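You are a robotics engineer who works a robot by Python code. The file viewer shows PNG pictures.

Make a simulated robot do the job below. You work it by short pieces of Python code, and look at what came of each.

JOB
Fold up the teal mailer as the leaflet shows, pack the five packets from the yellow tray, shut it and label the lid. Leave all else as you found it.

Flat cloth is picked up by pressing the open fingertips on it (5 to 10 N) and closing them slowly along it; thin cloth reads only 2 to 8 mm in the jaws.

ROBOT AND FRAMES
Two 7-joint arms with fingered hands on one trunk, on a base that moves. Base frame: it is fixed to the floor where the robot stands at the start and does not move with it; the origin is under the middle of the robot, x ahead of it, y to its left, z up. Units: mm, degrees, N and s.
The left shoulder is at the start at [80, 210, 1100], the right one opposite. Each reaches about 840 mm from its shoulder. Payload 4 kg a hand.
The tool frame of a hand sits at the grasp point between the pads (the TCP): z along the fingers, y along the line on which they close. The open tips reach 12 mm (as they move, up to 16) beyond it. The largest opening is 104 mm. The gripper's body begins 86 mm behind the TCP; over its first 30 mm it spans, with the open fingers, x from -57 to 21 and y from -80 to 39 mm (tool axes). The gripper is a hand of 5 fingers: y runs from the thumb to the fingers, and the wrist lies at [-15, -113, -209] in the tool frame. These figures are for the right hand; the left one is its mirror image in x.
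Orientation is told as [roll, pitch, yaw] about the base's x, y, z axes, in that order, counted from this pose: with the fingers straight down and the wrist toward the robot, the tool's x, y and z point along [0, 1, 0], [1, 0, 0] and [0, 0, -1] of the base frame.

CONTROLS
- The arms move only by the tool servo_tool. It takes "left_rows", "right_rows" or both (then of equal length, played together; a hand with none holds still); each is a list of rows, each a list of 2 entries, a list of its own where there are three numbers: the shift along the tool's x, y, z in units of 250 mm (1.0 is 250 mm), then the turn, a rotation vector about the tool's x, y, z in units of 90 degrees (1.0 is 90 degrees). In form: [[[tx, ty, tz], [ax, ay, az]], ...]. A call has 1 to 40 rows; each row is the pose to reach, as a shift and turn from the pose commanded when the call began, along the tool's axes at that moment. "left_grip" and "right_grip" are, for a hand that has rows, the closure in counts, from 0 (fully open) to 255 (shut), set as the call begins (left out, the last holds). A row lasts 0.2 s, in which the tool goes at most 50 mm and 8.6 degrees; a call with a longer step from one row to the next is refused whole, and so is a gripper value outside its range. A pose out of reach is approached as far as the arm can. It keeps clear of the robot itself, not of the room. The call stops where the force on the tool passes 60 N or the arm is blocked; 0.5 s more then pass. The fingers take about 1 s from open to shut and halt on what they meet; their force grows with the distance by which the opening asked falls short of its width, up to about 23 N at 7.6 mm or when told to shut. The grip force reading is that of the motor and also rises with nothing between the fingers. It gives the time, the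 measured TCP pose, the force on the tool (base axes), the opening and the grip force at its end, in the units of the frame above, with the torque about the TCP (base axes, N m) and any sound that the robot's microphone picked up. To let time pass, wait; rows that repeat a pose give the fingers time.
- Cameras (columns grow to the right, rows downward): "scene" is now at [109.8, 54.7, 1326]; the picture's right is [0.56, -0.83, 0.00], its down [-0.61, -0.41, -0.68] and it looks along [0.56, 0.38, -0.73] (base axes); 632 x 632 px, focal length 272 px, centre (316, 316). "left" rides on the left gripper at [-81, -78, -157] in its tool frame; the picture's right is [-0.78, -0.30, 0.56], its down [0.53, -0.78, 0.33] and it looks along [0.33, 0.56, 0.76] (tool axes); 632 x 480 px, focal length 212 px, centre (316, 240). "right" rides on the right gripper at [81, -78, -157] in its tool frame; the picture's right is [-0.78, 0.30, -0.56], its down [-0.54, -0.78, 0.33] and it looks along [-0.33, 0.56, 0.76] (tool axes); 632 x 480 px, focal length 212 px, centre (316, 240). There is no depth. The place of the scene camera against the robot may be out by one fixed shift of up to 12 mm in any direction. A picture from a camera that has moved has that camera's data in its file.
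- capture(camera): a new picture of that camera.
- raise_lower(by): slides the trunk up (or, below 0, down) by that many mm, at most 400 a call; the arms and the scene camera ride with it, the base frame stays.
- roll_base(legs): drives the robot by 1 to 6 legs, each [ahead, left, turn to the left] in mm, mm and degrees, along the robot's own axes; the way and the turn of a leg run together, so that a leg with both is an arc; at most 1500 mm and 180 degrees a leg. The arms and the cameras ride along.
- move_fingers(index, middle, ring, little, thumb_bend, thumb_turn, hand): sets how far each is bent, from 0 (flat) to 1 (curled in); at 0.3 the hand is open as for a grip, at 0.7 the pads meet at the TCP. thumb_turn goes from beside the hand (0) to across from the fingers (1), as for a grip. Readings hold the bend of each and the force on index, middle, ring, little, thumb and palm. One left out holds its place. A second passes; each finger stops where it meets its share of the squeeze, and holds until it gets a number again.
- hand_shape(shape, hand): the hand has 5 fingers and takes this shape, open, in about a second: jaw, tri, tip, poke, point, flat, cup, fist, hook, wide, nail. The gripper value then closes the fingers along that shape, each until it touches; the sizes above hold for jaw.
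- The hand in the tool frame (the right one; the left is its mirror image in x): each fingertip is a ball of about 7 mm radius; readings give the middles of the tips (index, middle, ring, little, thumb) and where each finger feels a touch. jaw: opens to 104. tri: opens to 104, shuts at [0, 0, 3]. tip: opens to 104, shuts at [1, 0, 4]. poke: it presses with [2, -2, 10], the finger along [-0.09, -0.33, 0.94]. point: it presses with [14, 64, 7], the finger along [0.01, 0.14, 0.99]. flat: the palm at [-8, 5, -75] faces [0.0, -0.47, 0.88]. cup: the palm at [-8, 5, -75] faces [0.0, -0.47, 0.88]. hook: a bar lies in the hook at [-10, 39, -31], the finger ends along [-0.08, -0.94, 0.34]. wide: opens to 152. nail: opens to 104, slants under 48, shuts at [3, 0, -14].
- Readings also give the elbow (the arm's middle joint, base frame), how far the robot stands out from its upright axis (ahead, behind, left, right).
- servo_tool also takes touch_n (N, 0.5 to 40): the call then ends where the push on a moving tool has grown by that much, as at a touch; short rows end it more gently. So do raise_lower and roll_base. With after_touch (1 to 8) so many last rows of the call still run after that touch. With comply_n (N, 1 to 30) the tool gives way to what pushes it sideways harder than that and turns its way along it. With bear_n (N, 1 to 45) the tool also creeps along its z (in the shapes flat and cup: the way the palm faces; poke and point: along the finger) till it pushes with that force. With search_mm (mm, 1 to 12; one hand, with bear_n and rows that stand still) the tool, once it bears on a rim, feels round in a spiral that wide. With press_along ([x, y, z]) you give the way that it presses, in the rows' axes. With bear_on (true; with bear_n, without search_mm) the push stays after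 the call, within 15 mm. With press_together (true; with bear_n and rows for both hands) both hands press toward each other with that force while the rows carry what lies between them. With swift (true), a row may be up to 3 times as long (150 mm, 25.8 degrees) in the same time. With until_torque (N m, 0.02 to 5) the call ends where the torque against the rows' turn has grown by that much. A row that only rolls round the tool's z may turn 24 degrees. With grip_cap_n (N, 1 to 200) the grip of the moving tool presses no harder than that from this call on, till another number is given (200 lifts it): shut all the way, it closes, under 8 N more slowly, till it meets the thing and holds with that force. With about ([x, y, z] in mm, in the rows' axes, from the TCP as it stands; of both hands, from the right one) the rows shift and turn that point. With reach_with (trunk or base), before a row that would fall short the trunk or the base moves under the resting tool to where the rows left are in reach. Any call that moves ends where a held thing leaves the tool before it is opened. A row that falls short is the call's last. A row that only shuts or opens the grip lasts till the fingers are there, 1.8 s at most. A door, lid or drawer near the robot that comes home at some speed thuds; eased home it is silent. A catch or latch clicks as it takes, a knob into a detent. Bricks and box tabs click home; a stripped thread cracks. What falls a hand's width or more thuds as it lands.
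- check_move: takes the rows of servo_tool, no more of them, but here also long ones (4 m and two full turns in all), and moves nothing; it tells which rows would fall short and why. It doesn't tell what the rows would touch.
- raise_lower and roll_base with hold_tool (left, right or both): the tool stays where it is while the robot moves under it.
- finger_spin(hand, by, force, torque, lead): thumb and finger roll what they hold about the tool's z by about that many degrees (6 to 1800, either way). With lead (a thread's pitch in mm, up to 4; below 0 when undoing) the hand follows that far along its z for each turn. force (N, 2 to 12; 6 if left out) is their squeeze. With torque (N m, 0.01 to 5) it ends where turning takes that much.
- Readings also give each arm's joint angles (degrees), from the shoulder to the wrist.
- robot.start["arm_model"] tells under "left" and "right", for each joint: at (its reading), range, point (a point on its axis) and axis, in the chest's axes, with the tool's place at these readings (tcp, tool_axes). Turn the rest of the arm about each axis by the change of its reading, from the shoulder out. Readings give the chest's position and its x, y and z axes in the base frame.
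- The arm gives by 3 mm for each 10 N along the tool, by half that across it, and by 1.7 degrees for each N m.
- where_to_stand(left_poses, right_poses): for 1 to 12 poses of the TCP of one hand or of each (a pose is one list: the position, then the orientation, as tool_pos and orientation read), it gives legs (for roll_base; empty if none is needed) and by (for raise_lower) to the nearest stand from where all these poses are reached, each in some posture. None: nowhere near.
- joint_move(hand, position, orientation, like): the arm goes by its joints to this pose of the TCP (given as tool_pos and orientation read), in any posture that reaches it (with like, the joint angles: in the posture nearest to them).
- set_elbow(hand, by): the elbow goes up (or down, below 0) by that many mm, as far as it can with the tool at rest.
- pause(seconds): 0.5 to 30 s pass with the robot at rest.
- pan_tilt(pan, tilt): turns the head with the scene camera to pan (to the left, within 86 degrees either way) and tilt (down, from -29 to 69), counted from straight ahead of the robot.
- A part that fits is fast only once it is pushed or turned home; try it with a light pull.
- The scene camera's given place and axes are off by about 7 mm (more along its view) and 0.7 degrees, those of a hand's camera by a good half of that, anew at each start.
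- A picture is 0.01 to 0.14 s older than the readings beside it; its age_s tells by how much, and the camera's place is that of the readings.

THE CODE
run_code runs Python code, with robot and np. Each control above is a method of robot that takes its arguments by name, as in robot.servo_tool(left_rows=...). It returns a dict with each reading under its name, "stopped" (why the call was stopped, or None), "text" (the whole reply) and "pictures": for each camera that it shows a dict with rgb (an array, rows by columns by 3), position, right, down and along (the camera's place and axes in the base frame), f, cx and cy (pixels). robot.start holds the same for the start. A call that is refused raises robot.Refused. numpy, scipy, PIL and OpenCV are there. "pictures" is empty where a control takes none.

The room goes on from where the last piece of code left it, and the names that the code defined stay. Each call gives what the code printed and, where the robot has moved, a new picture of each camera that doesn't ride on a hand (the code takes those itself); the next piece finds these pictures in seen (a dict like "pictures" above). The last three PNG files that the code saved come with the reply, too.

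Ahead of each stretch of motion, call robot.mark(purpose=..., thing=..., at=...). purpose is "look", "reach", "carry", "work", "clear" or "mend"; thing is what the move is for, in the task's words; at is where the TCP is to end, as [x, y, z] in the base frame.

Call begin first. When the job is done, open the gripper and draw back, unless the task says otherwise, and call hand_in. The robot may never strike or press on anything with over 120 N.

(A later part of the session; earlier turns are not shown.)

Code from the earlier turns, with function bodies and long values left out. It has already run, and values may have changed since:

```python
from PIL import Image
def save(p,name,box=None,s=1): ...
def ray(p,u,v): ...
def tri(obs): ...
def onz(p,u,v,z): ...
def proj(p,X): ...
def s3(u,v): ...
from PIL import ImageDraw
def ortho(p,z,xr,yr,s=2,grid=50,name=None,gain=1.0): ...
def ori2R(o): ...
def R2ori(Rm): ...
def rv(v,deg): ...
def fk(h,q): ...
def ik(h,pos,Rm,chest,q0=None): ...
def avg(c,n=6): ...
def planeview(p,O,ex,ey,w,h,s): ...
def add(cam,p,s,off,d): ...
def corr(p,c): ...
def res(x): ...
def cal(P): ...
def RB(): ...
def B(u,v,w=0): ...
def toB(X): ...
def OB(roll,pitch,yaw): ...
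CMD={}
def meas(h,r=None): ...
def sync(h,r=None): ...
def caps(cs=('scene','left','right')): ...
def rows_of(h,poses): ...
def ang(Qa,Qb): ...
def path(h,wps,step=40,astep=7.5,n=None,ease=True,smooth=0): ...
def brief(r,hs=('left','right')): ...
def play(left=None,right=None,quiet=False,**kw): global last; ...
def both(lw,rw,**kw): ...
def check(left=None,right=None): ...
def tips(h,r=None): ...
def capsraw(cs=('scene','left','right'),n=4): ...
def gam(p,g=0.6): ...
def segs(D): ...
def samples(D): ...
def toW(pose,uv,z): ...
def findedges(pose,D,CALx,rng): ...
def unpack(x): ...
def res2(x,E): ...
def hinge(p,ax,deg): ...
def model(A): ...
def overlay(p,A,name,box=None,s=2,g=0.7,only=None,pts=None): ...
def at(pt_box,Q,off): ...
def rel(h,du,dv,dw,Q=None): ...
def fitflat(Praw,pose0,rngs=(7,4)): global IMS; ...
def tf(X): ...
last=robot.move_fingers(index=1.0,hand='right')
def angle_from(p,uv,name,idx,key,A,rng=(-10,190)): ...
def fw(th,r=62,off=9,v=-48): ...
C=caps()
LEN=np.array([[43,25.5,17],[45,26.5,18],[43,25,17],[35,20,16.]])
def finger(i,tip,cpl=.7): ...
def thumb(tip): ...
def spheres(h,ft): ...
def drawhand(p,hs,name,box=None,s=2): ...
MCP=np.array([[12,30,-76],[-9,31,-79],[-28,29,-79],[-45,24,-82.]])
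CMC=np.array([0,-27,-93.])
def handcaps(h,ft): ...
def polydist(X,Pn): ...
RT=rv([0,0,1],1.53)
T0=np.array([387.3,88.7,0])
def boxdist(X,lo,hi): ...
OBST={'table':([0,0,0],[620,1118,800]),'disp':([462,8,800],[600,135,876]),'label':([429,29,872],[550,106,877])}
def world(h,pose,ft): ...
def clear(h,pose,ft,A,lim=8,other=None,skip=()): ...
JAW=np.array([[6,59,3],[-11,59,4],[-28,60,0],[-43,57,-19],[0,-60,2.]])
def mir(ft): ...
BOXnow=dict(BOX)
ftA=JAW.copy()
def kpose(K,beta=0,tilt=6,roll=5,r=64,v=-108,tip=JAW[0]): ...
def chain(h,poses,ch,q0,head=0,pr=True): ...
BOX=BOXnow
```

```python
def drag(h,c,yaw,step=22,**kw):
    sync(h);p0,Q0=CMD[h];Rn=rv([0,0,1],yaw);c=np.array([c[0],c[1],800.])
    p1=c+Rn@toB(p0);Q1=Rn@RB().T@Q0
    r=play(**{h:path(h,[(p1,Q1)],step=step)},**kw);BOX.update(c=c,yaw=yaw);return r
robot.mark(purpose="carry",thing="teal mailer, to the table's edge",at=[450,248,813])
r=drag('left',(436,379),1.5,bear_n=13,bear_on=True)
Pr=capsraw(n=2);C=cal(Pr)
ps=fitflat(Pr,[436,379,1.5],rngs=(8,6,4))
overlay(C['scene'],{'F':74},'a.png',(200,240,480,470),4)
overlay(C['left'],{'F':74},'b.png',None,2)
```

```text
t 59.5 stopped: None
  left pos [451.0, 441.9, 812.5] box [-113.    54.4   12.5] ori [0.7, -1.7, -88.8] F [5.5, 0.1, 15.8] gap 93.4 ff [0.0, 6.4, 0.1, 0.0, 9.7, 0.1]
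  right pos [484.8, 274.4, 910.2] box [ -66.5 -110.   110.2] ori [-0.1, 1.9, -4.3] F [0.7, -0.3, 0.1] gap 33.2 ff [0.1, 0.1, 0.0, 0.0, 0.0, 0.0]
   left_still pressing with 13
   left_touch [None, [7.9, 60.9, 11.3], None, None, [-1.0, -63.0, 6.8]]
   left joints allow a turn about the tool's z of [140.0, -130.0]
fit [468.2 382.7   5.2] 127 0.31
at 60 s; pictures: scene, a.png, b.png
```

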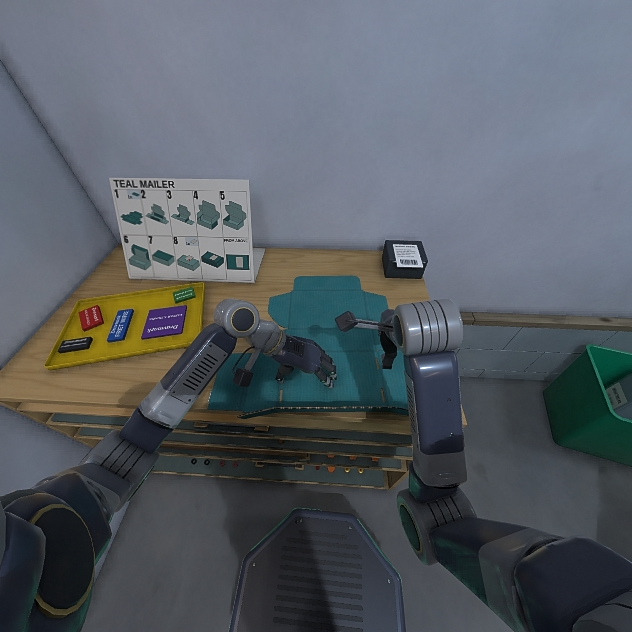

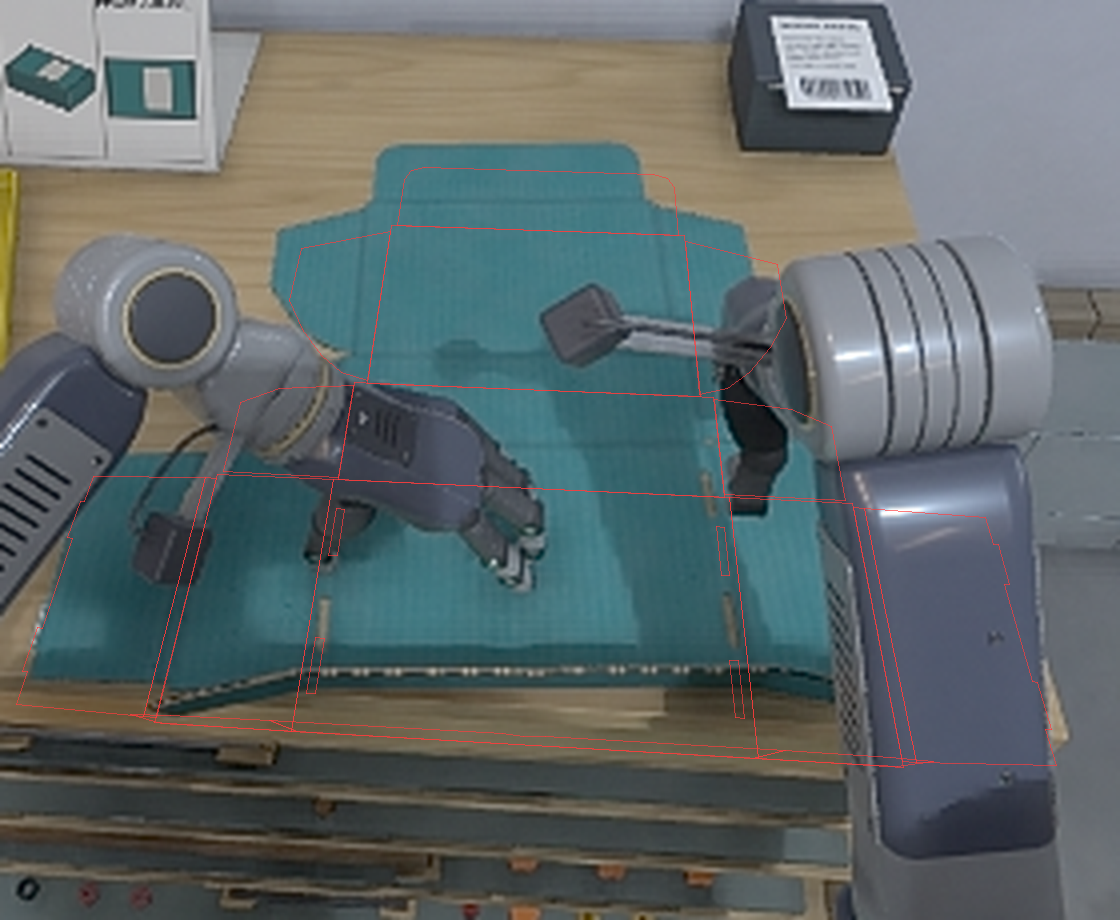

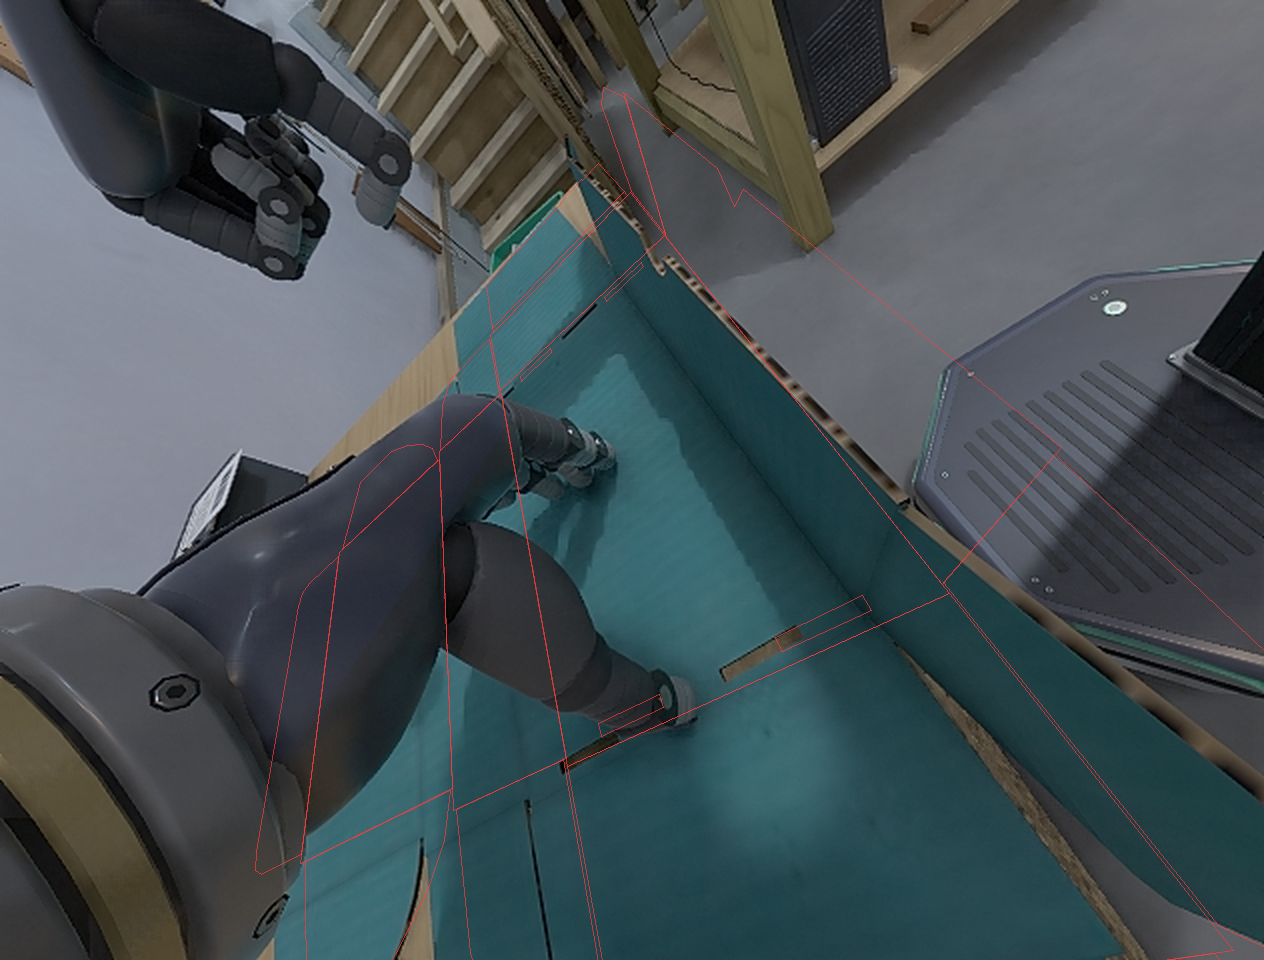

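```python
BOX=dict(c=np.array([ps[0],ps[1],800.]),yaw=float(ps[2]))
r=play(left=[CMD['left']]*2,bear_n=22,bear_on=True,quiet=True)
r=drag('left',(433,382),1.0,step=14,bear_n=22,bear_on=True)
Pr=capsraw(n=2);C=cal(Pr)
ps=fitflat(Pr,[436,382,1.5],rngs=(8,6,4));BOX=dict(c=np.array([ps[0],ps[1],800.]),yaw=float(ps[2]))
overlay(C['scene'],{'F':74},'a.png',(200,240,480,470),4)
overlay(C['left'],{'F':74},'b.png',None,2)
print(toB(tips('left')))
```

```text
t 64.6 stopped: None
  left pos [421.1, 442.5, 812.8] box [-41.5  63.8  12.8] ori [1.1, -1.9, -92.8] F [8.2, -1.2, 21.1] gap 93.4 ff [0.0, 8.4, 0.1, 0.0, 14.2, 0.1]
  right pos [484.7, 274.1, 910.2] box [   6.6 -109.7  110.2] ori [0.0, 1.9, -4.3] F [-0.2, -1.1, 0.6] gap 33.2 ff [0.0, 0.0, 0.0, 0.0, 0.0, 0.0]
   left_still pressing with 22
   left_touch [None, [7.7, 61.4, 10.7], None, None, [1.3, -63.9, 7.2]]
   left joints allow a turn about the tool's z of [150.0, -210.0]
fit [448.5 383.4   4.7] 123 0.33
[[-35.6   3.7  12. ]
 [-18.6   2.   10.8]
 [ -2.8  -1.6  14.9]
 [ 12.1  -0.4  34.7]
 [-11.4 117.6  11.3]]
at 66 s; pictures: scene, a.png, b.png
```

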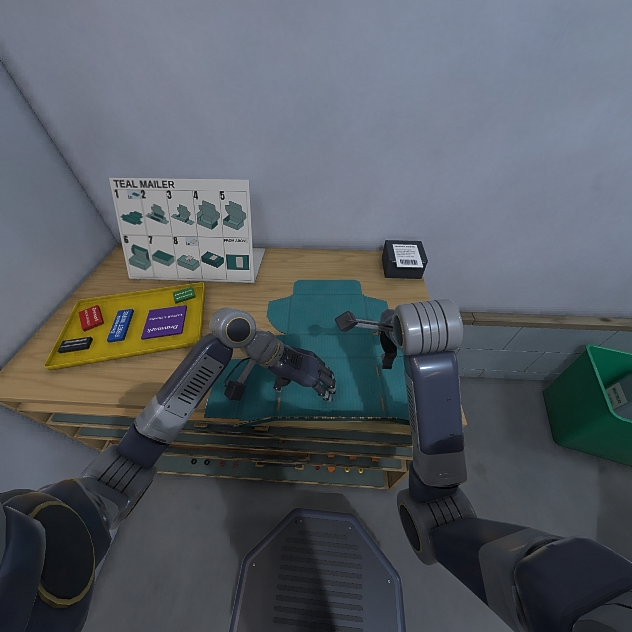

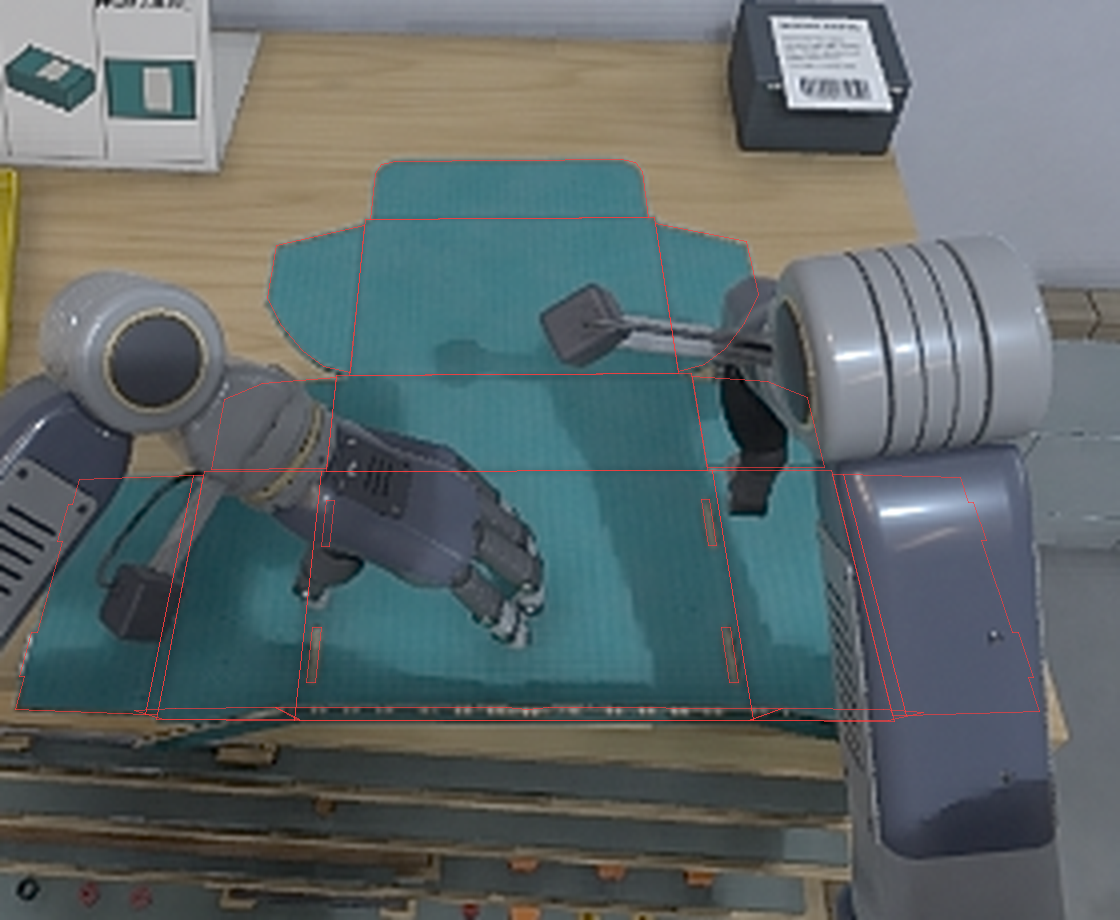

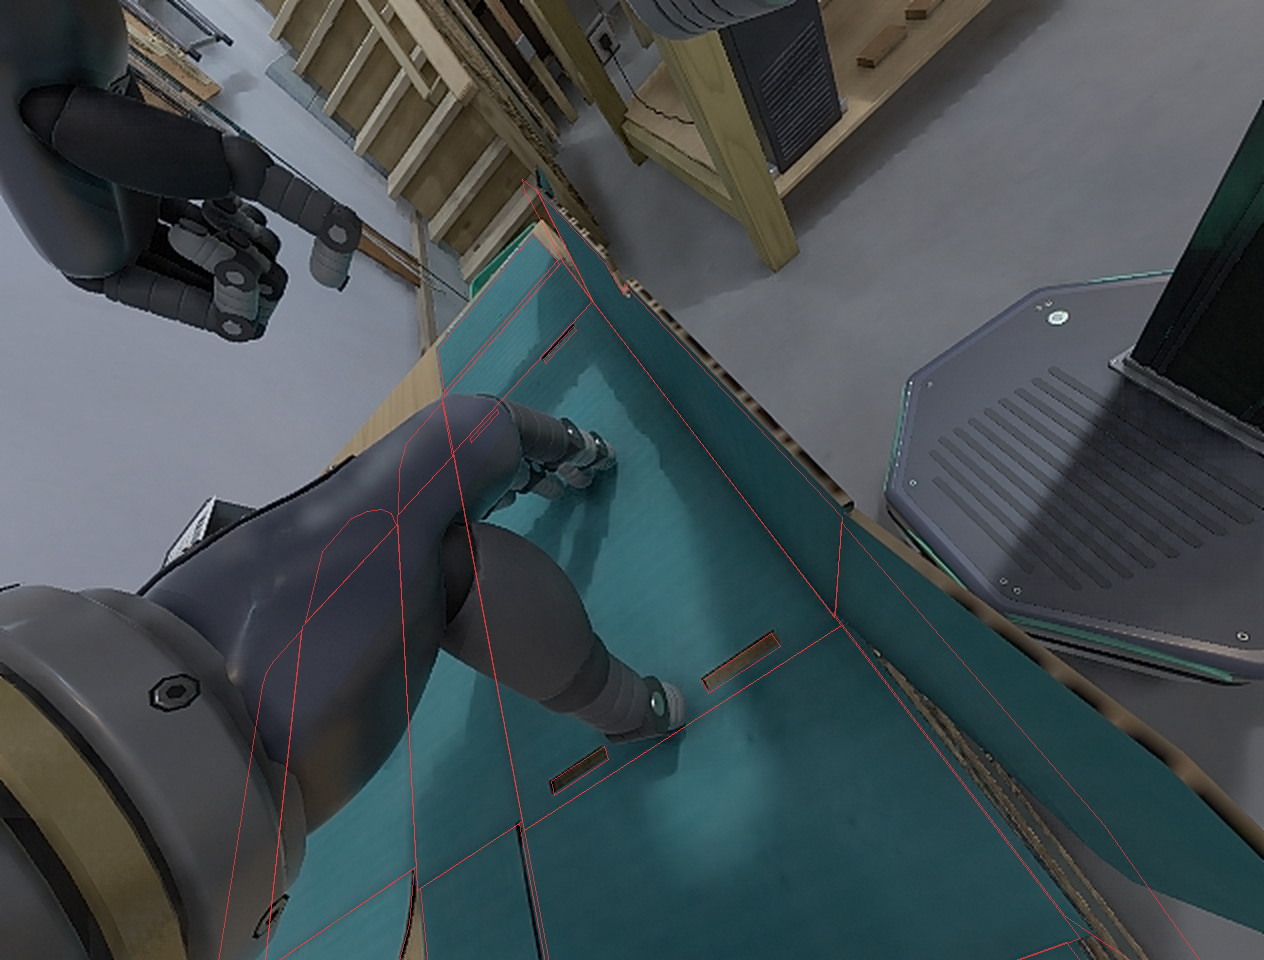

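```python
robot.mark(purpose="mend",thing="grip on the mailer's base with the pads",at=list(map(float,B(5,30,-3))))
sync('left')
r=play(left=[rel('left',0,0,8)],quiet=True)
last=robot.hand_shape(shape='wide',hand='left');WIDE=mir(last['left_fingertips']);print(WIDE,last['left_bend'])
ft=np.array(last['left_fingertips']);d=ft[1]-ft[4];pit=np.degrees(np.arctan2(-(d[2]+(7.3-8.3)),d[1]));print(pit)
Ql=OB(0,pit,-90);lowest=max((ft@Ql.T@[0,0,-1]));print(lowest)
r=play(left=path('left',[(B(5,30,lowest+2+8+7),Ql)],step=25),quiet=True)
r=play(left=path('left',[(B(5,30,lowest+2+8-6),Ql)],step=4,ease=False),touch_n=4,quiet=True)
r=play(left=[CMD['left']]*4,bear_n=10,bear_on=True)
print(r['left_fingertips'],toB(tips('left')))
```

```text
[[  6.2  82.1 -14.1]
 [-11.4  80.9 -10.8]
 [-28.   80.1 -13.9]
 [-44.8  75.3 -34. ]
 [  1.1 -82.9 -13.5]] [0.15, 0.17, 0.16, 0.04, 0.0, 1.0]
-0.5946234932797809
-11.638994668204125
t 70.2 stopped: None
  left pos [447.1, 412.7, 794.0] box [ 1.  29.3 -6. ] ori [-0.9, -0.8, -85.2] F [-0.3, 1.8, 10.3] gap 151.6 ff [0.0, 6.2, 0.0, 0.0, 3.9, 0.0]
  right pos [484.4, 274.7, 910.3] box [  26.9 -111.3  110.3] ori [-0.1, 1.8, -4.3] F [0.1, -0.3, -0.8] gap 33.2 ff [0.1, 0.1, 0.0, 0.0, 0.0, 0.0]
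   left_mean force [-0.4, 0.89, 7.81]
   left_still pressing with 10
   left_touch [None, [13.2, 87.4, -5.8], None, None, [0.1, -83.6, -9.5]]
   right_mean force [-0.14, 0.38, 0.2]
   left joints allow a turn about the tool's z of [130.0, -130.0]
[[-5.8, 83.4, -14.3], [10.9, 83.7, -14.0], [27.6, 83.9, -16.9], [46.5, 78.4, -38.2], [0.2, -83.8, -15.7]] [[ -4.4 -53.9   9.6]
 [ 12.3 -54.2   9. ]
 [ 29.  -54.3  11.6]
 [ 48.3 -48.5  32.6]
 [  1.3 113.3   8.5]]
at 70 s; pictures: scene
```

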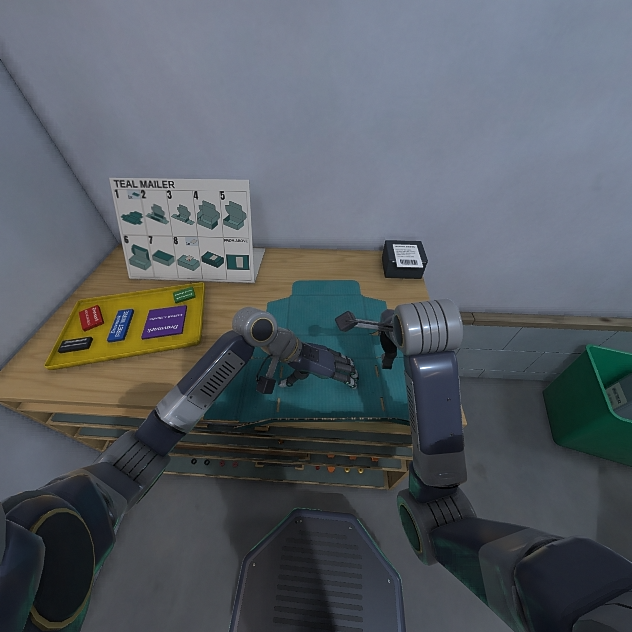

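```python
robot.mark(purpose="carry",thing="teal mailer, to the table's edge",at=[436,215,794])
r=drag('left',(433,380),1.2,step=14,bear_n=10,bear_on=True)
Pr=capsraw(n=2);C=cal(Pr)
ps=fitflat(Pr,[436,382,1.5],rngs=(8,6,4));BOX=dict(c=np.array([ps[0],ps[1],800.]),yaw=float(ps[2]))
overlay(C['scene'],{'F':74},'a.png',(200,240,480,470),4)
print(toB(tips('left')))
```

```text
t 71.1 stopped: None
  left pos [435.3, 408.6, 795.2] box [-11.1  26.2  -4.8] ori [-0.7, -0.6, -88.7] F [3.6, 0.1, 8.8] gap 151.6 ff [0.1, 3.9, 0.1, 0.0, 4.9, 0.1]
  right pos [485.0, 274.6, 910.1] box [  27.5 -111.4  110.1] ori [-0.1, 1.9, -4.3] F [0.5, -0.2, -0.7] gap 33.2 ff [0.0, 0.0, 0.0, 0.0, 0.0, 0.1]
   left_still pressing with 10
   left_touch [None, [12.0, 87.4, -7.0], None, None, [3.0, -83.4, -9.1]]
   left joints allow a turn about the tool's z of [120.0, -130.0]
fit [445.6 383.9   5.3] 115 0.41
[[-19.4 -57.1  10.4]
 [ -2.1 -58.4   9.5]
 [ 13.9 -59.9  12.6]
 [ 33.4 -55.6  33.6]
 [  1.2 109.    8.2]]
at 71 s; pictures: scene, a.png
```

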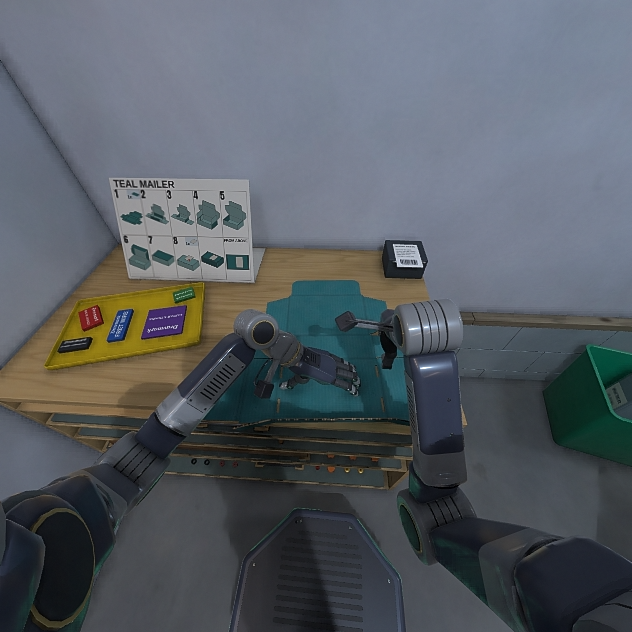

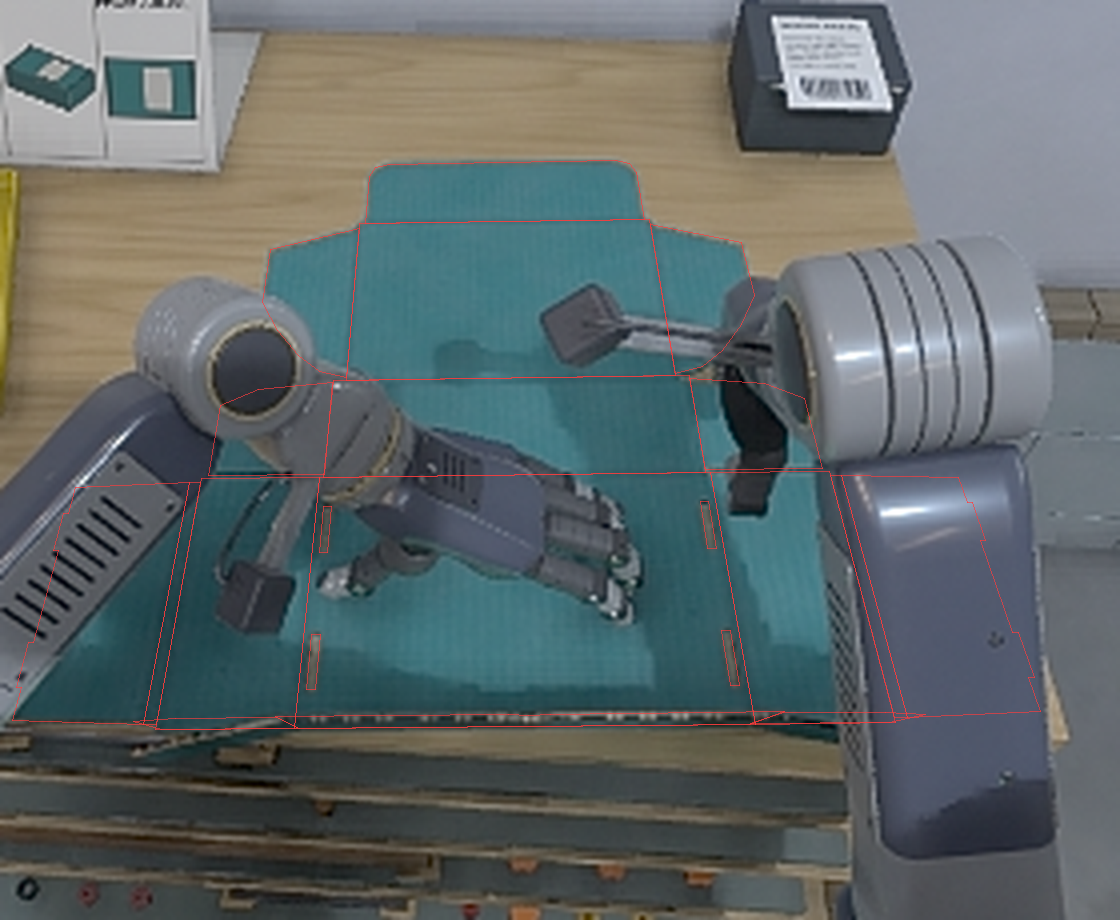

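```python
robot.mark(purpose="reach",thing="teal mailer's front wall",at=list(map(float,B(-94,-85,50))))
last=robot.hand_shape(shape='jaw',hand='right')
Qr=OB(0,-16,0);pp=B(-79-52*np.cos(np.radians(74)),-85,1+52*np.sin(np.radians(74)))
ftH=JAW.copy();ftH[:4,1]=30;ftH[4,1]=-30
ps_=path('right',[(pp-Qr[:,2]*62,Qr),(pp,Qr)],step=25,smooth=1)
for p_ in ps_: print(clear('right',p_,ftH,{'F':74},other=('left',meas('left'),last['left_fingertips'])))
check(right=ps_)
```

```text
[]
[]
[]
[]
[]
[]
[]
[]
[]
[]
every row is in reach
right fingertips at the last pose, as now bent (base frame): [[419.0, 302.0, 864.0], [422.0, 285.0, 863.0], [423.0, 268.0, 866.0], [415.0, 252.0, 883.0], [308.0, 285.0, 832.0]]
at 73 s; pictures: scene
```

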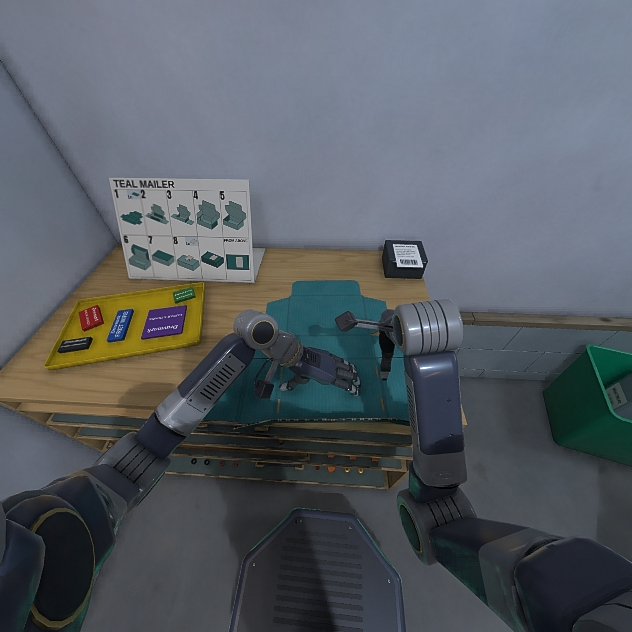

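```python
r=play(right=ps_,right_grip=140,quiet=True);FT140=np.array(r['right_fingertips']);print(FT140,r['right_finger_gap'])
r=play(right=[CMD['right']]*2,right_grip=255,grip_cap_n=14)
FT255=np.array(r['right_fingertips']);print(FT255)
robot.mark(purpose="carry",thing="teal mailer, to the table's edge",at=[345,100,851])
sync('left');holdL=(toB(CMD['left'][0]),RB().T@CMD['left'][1])
p0,Q0=CMD['right'];Rn=rv([0,0,1],1.5);cn=np.array([434,383,800.])
pr_=(cn+Rn@toB(p0),Rn@RB().T@Q0)
pl_=(cn+Rn@np.array([5,32,8.]),Rn@ori2R([0,-.6,-90]))
l=[rel('left',0,0,8),rel('left',0,0,13)]
r=play(left=l+[(l[1][0]*(1-k)+pl_[0]*k,pl_[1]) for k in(.33,.66,1)],right=[CMD['right']]*2+path('right',[pr_],n=3))
Pr=capsraw(n=2);C=cal(Pr)
ps=fitflat(Pr,[436,382,1.5],rngs=(8,6,4));BOX=dict(c=np.array([ps[0],ps[1],800.]),yaw=float(ps[2]))
overlay(C['scene'],{'F':74},'a.png',(200,240,480,470),4)
overlay(C['right'],{'F':74},'b.png',None,2)
```

```text
[[  5.2  31.    3.7]
 [-11.4  30.7   3.7]
 [-28.2  32.2   1.3]
 [-41.8  33.5 -12.5]
 [  0.3 -30.7   3.3]] 45.7
t 77.2 stopped: None
  left pos [434.6, 407.8, 795.1] box [-8.7 24.8 -4.9] ori [-0.8, -1.3, -88.8] F [1.6, 0.2, 10.4] gap 151.6 ff [0.0, 6.8, 0.0, 0.0, 3.3, 0.1]
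  right pos [364.2, 290.1, 850.8] box [-89.8 -85.8  50.8] ori [-0.2, -15.9, 5.5] F [-0.2, -0.9, 0.0] gap 0.0 ff [5.1, 2.8, 3.8, 0.3, 12.0, 0.0]
   left_mean force [1.89, 0.62, 10.17]
   left_still pressing with 10
   left_touch [None, [13.2, 86.9, -5.7], None, None, [0.4, -83.7, -9.7]]
   right_mean force [-0.03, -0.01, 0.06]
   right_touch [[5.8, -0.2, 2.0], [-9.4, -1.1, 3.7], [-27.8, -1.1, 0.9], [-42.1, -2.6, -12.2], [-0.2, -4.1, 3.3]]
   right joints allow a turn about the tool's z of [50.0, -90.0]
[[  6.4   2.8   3.4]
 [-10.    4.4   3.9]
 [-28.3   3.4   1. ]
 [-42.8   1.5 -11.5]
 [  0.2  -9.9   3. ]]
t 79.3 stopped: None
  left pos [435.3, 414.9, 803.0] box [-7.4 31.8  3. ] ori [-0.2, 0.0, -88.5] F [-0.8, 0.3, 0.0] gap 151.5 ff [0.0, 0.0, 0.0, 0.1, 0.0, 0.1]
  right pos [346.3, 296.1, 851.4] box [-107.1  -78.2   51.4] ori [0.0, -16.3, 1.6] F [0.0, 0.1, -0.5] gap 0.0 ff [5.8, 3.0, 3.3, 0.0, 12.0, 0.1]
   right_touch [[5.7, -0.9, 3.8], [-10.2, -2.3, 4.2], [-28.3, -2.8, 0.3], None, [0.1, -4.1, 3.3]]
   left joints allow a turn about the tool's z of [150.0, -130.0]
   right joints allow a turn about the tool's z of [50.0, -100.0]
fit [437.5 378.2  -1.5] 121 0.48
at 79 s; pictures: scene, a.png, b.png
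```

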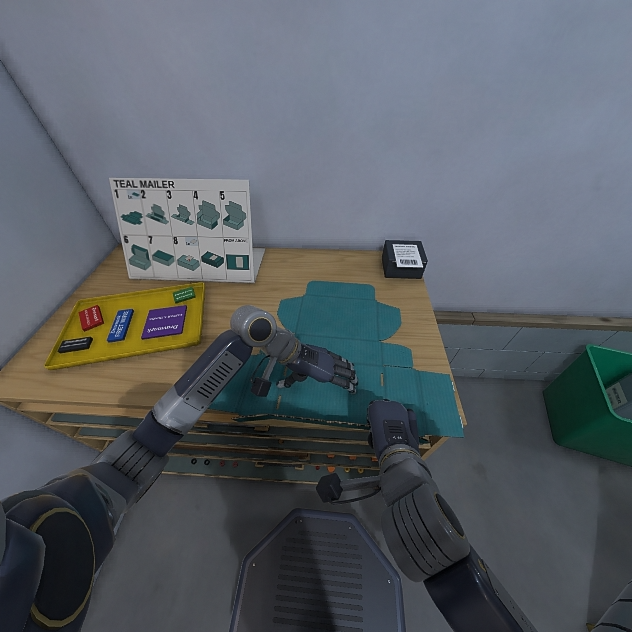

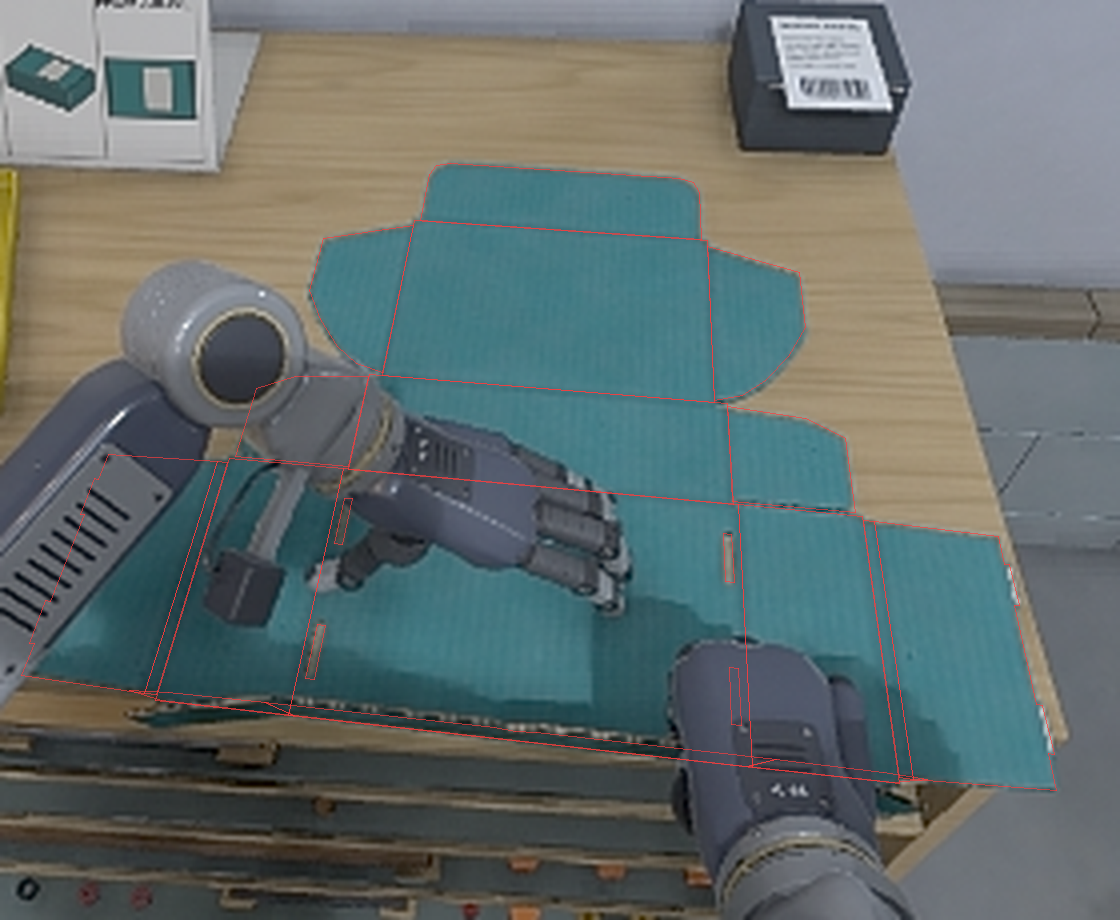

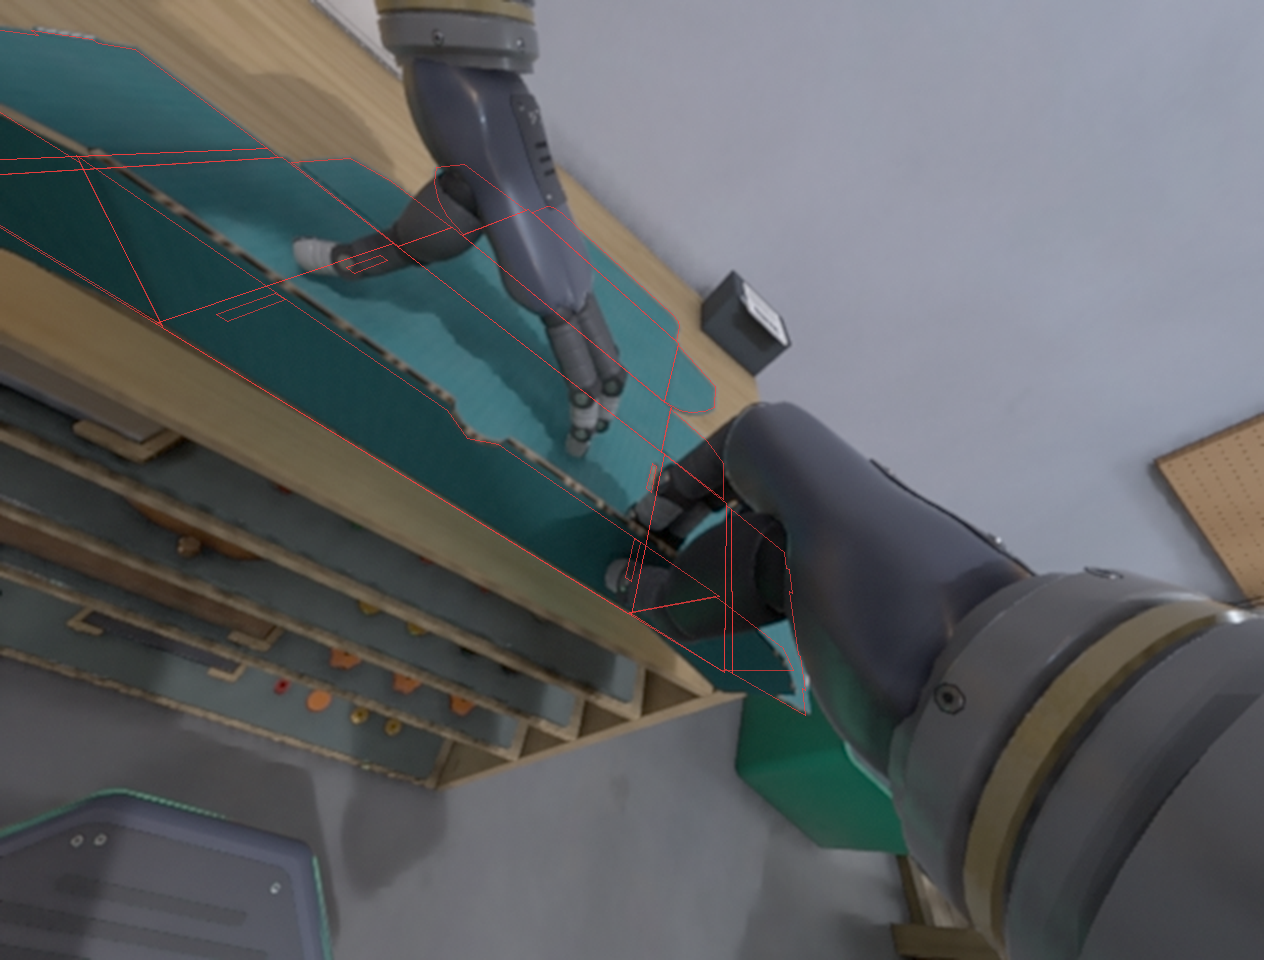

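```python
last=robot.roll_base(legs=[[0,-190,0]]);brief(last);print(last['robot x, y, heading'],last['chest position'])
sync('left');sync('right')
Pr=capsraw(n=2);C=cal(Pr)
ps=fitflat(Pr,[437,188,0],rngs=(8,6,4));BOX=dict(c=np.array([ps[0],ps[1],800.]),yaw=float(ps[2]))
print('overhang',(B(143,-121)-T0)@RT,(B(376,0)-T0)@RT)
overlay(C['scene'],{'F':74},'a.png',(200,220,480,470),4)
overlay(C['right'],{'F':74},'b.png',None,2)
```

```text
t 81.3 stopped: None
  left pos [436.6, 224.8, 804.4] box [   3.1 -153.4    4.4] ori [-0.2, 0.1, -88.5] F [0.1, 0.4, -0.3] gap 151.5 ff [0.0, 0.1, 0.1, 0.1, 0.0, 0.1]
  right pos [348.2, 104.6, 850.1] box [ -82.1 -275.8   50.1] ori [0.0, -16.3, 1.6] F [-0.3, -0.4, 0.3] gap 0.0 ff [6.0, 3.0, 2.7, 0.0, 11.9, 0.0]
   right_touch [[6.0, -0.5, 2.9], [-9.3, -2.0, 4.8], [-26.7, -3.0, -0.2], None, [0.1, -3.8, 3.3]]
[17.9, 194.1, 0.1] [22.2, 188.1, 1159.4]
fit [441.  188.1  -4.5] 60 0.84
overhang [185.9 -37.4 800. ] [430.3  58.5 800. ]
at 81 s; pictures: scene, a.png, b.png
```

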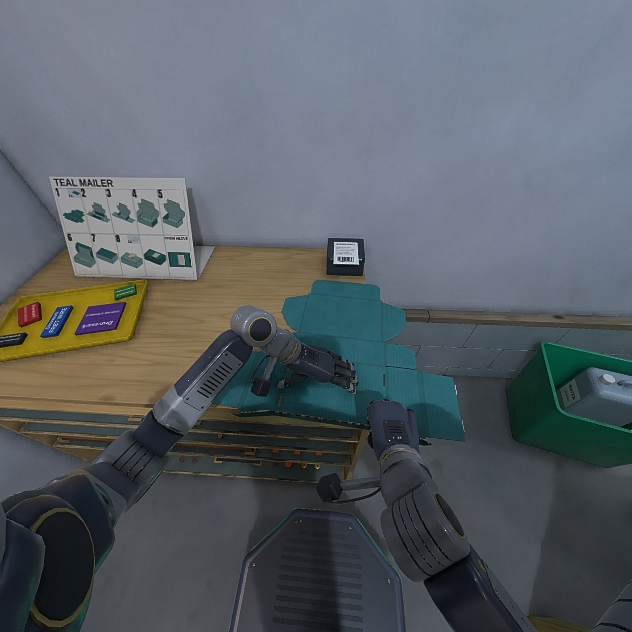

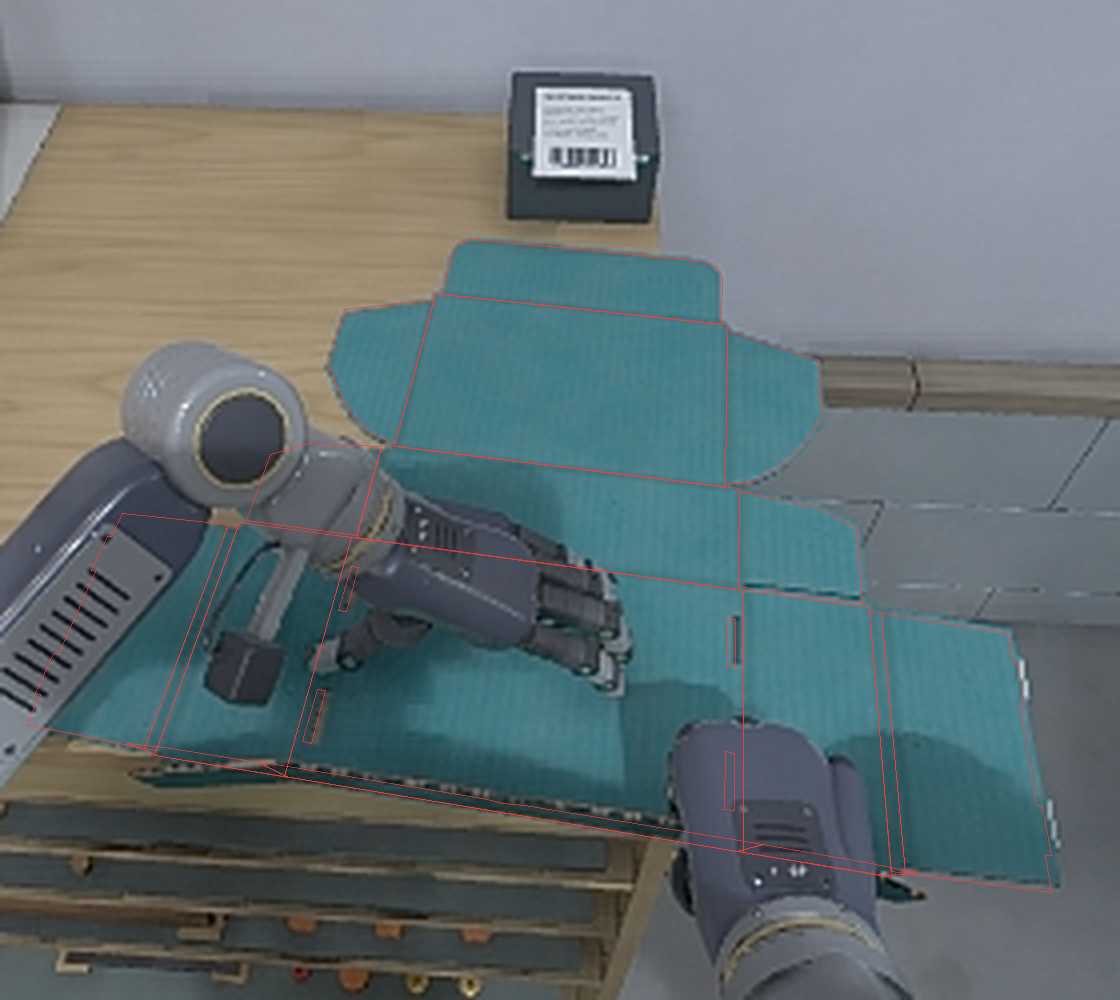

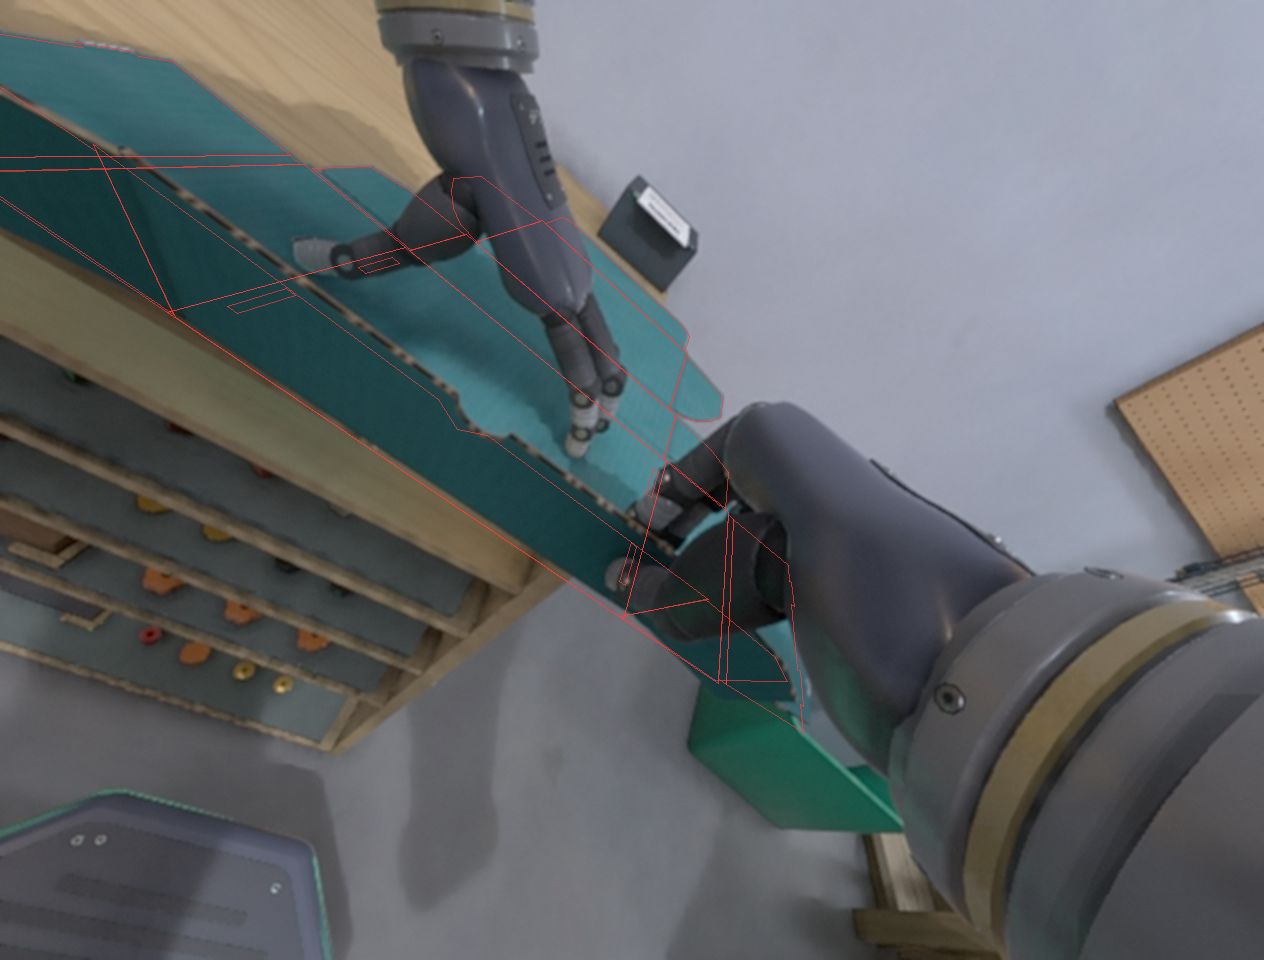

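```python
r=play(right=[rel('right',-6,0,-1)],left=[(B(2,32,2)+[-6,0,0],OB(0,-.6,-90))],quiet=True)
BOX['c']=BOX['c']+[-6,0,0]
robot.mark(purpose="work",thing="hold the mailer's base down",at=list(map(float,B(2,32,-6))))
r=play(left=path('left',[rel('left',0,0,-12)],step=4,ease=False),touch_n=4,quiet=True)
r=play(left=[CMD['left']]*3,bear_n=14,bear_on=True)
robot.mark(purpose="clear",thing="teal mailer's front wall",at=list(map(float,CMD['right'][0]+[-15,0,55])))
p0,Q0=CMD['right']
r=play(right=[CMD['right']]+path('right',[(p0-Q0[:,2]*55,Q0)],step=25),right_grip=0)
last=robot.move_fingers(thumb_turn=0,thumb_bend=0.1,hand='right');ftA=np.array(last['right_fingertips']);print(ftA,last['right_bend'],last['right_joint angles'])
Pr=capsraw(n=2);C=cal(Pr)
ps=fitflat(Pr,[435,188,-4.5],rngs=(8,6,4));BOX=dict(c=np.array([ps[0],ps[1],800.]),yaw=float(ps[2]))
print('overhang',(B(143,-121)-T0)@RT,(B(376,50)-T0)@RT)
overlay(C['scene'],{'F':74},'a.png',(200,220,480,470),4)
overlay(C['left'],{'F':74},'b.png',None,2)
drawhand(C['right'],['right','left'],'c.png',None,2)
```

```text
t 84.3 stopped: None
  left pos [439.3, 221.2, 795.5] box [ 1.7 33.3 -4.5] ori [0.4, -0.9, -94.4] F [0.0, 1.8, 14.1] gap 151.9 ff [0.0, 6.0, 0.1, 0.0, 8.0, 0.1]
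  right pos [340.2, 105.2, 849.5] box [-88.1 -90.   49.5] ori [-0.1, -16.4, 1.6] F [0.2, 0.0, 0.5] gap 0.0 ff [7.5, 2.5, 2.1, 0.1, 11.7, 0.0]
   left_mean force [-0.43, 1.33, 9.86]
   left_still pressing with 14
   left_touch [None, [7.3, 87.9, -6.5], None, None, [0.7, -83.5, -10.4]]
   right_mean force [0.68, -0.32, 0.24]
   right_touch [[7.8, 0.4, 4.4], [-10.1, -2.2, 4.2], [-26.9, -4.2, 0.2], None, [-0.2, -3.3, 3.0]]
   left joints allow a turn about the tool's z of [140.0, -140.0]
t 88.0 stopped: None
  left pos [438.9, 219.4, 795.0] box [ 1.4 31.5 -5. ] ori [0.4, -1.1, -94.5] F [-1.4, 1.1, 14.7] gap 151.9 ff [0.1, 7.5, 0.1, 0.0, 6.9, 0.1]
  right pos [324.1, 104.4, 904.0] box [-104.   -92.1  104. ] ori [0.0, -16.4, 1.4] F [-0.1, 0.2, -0.5] gap 103.7 ff [0.0, 0.0, 0.0, 0.0, 0.0, 0.0]
   left_still pressing with 14
   left_touch [None, [8.7, 86.2, -6.1], None, None, [0.1, -83.3, -9.6]]
   right joints allow a turn about the tool's z of [30.0, 0.0]
[[  6.6  58.1   3.3]
 [-11.3  58.4   3.4]
 [-27.7  59.9   1.1]
 [-42.6  56.1 -18.5]
 [ 28.2 -75.   -6.8]] [0.3, 0.3, 0.3, 0.32, 0.12, 0.79] [-35.0, -19.8, -22.6, 143.9, -47.1, -85.4, 38.7]
fit [436.4 185.4  -5.3] 70 0.51
overhang [179.2 -41.8 800. ] [430.9 100.3 800. ]
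at 89 s; pictures: scene, a.png, b.png, c.png
```

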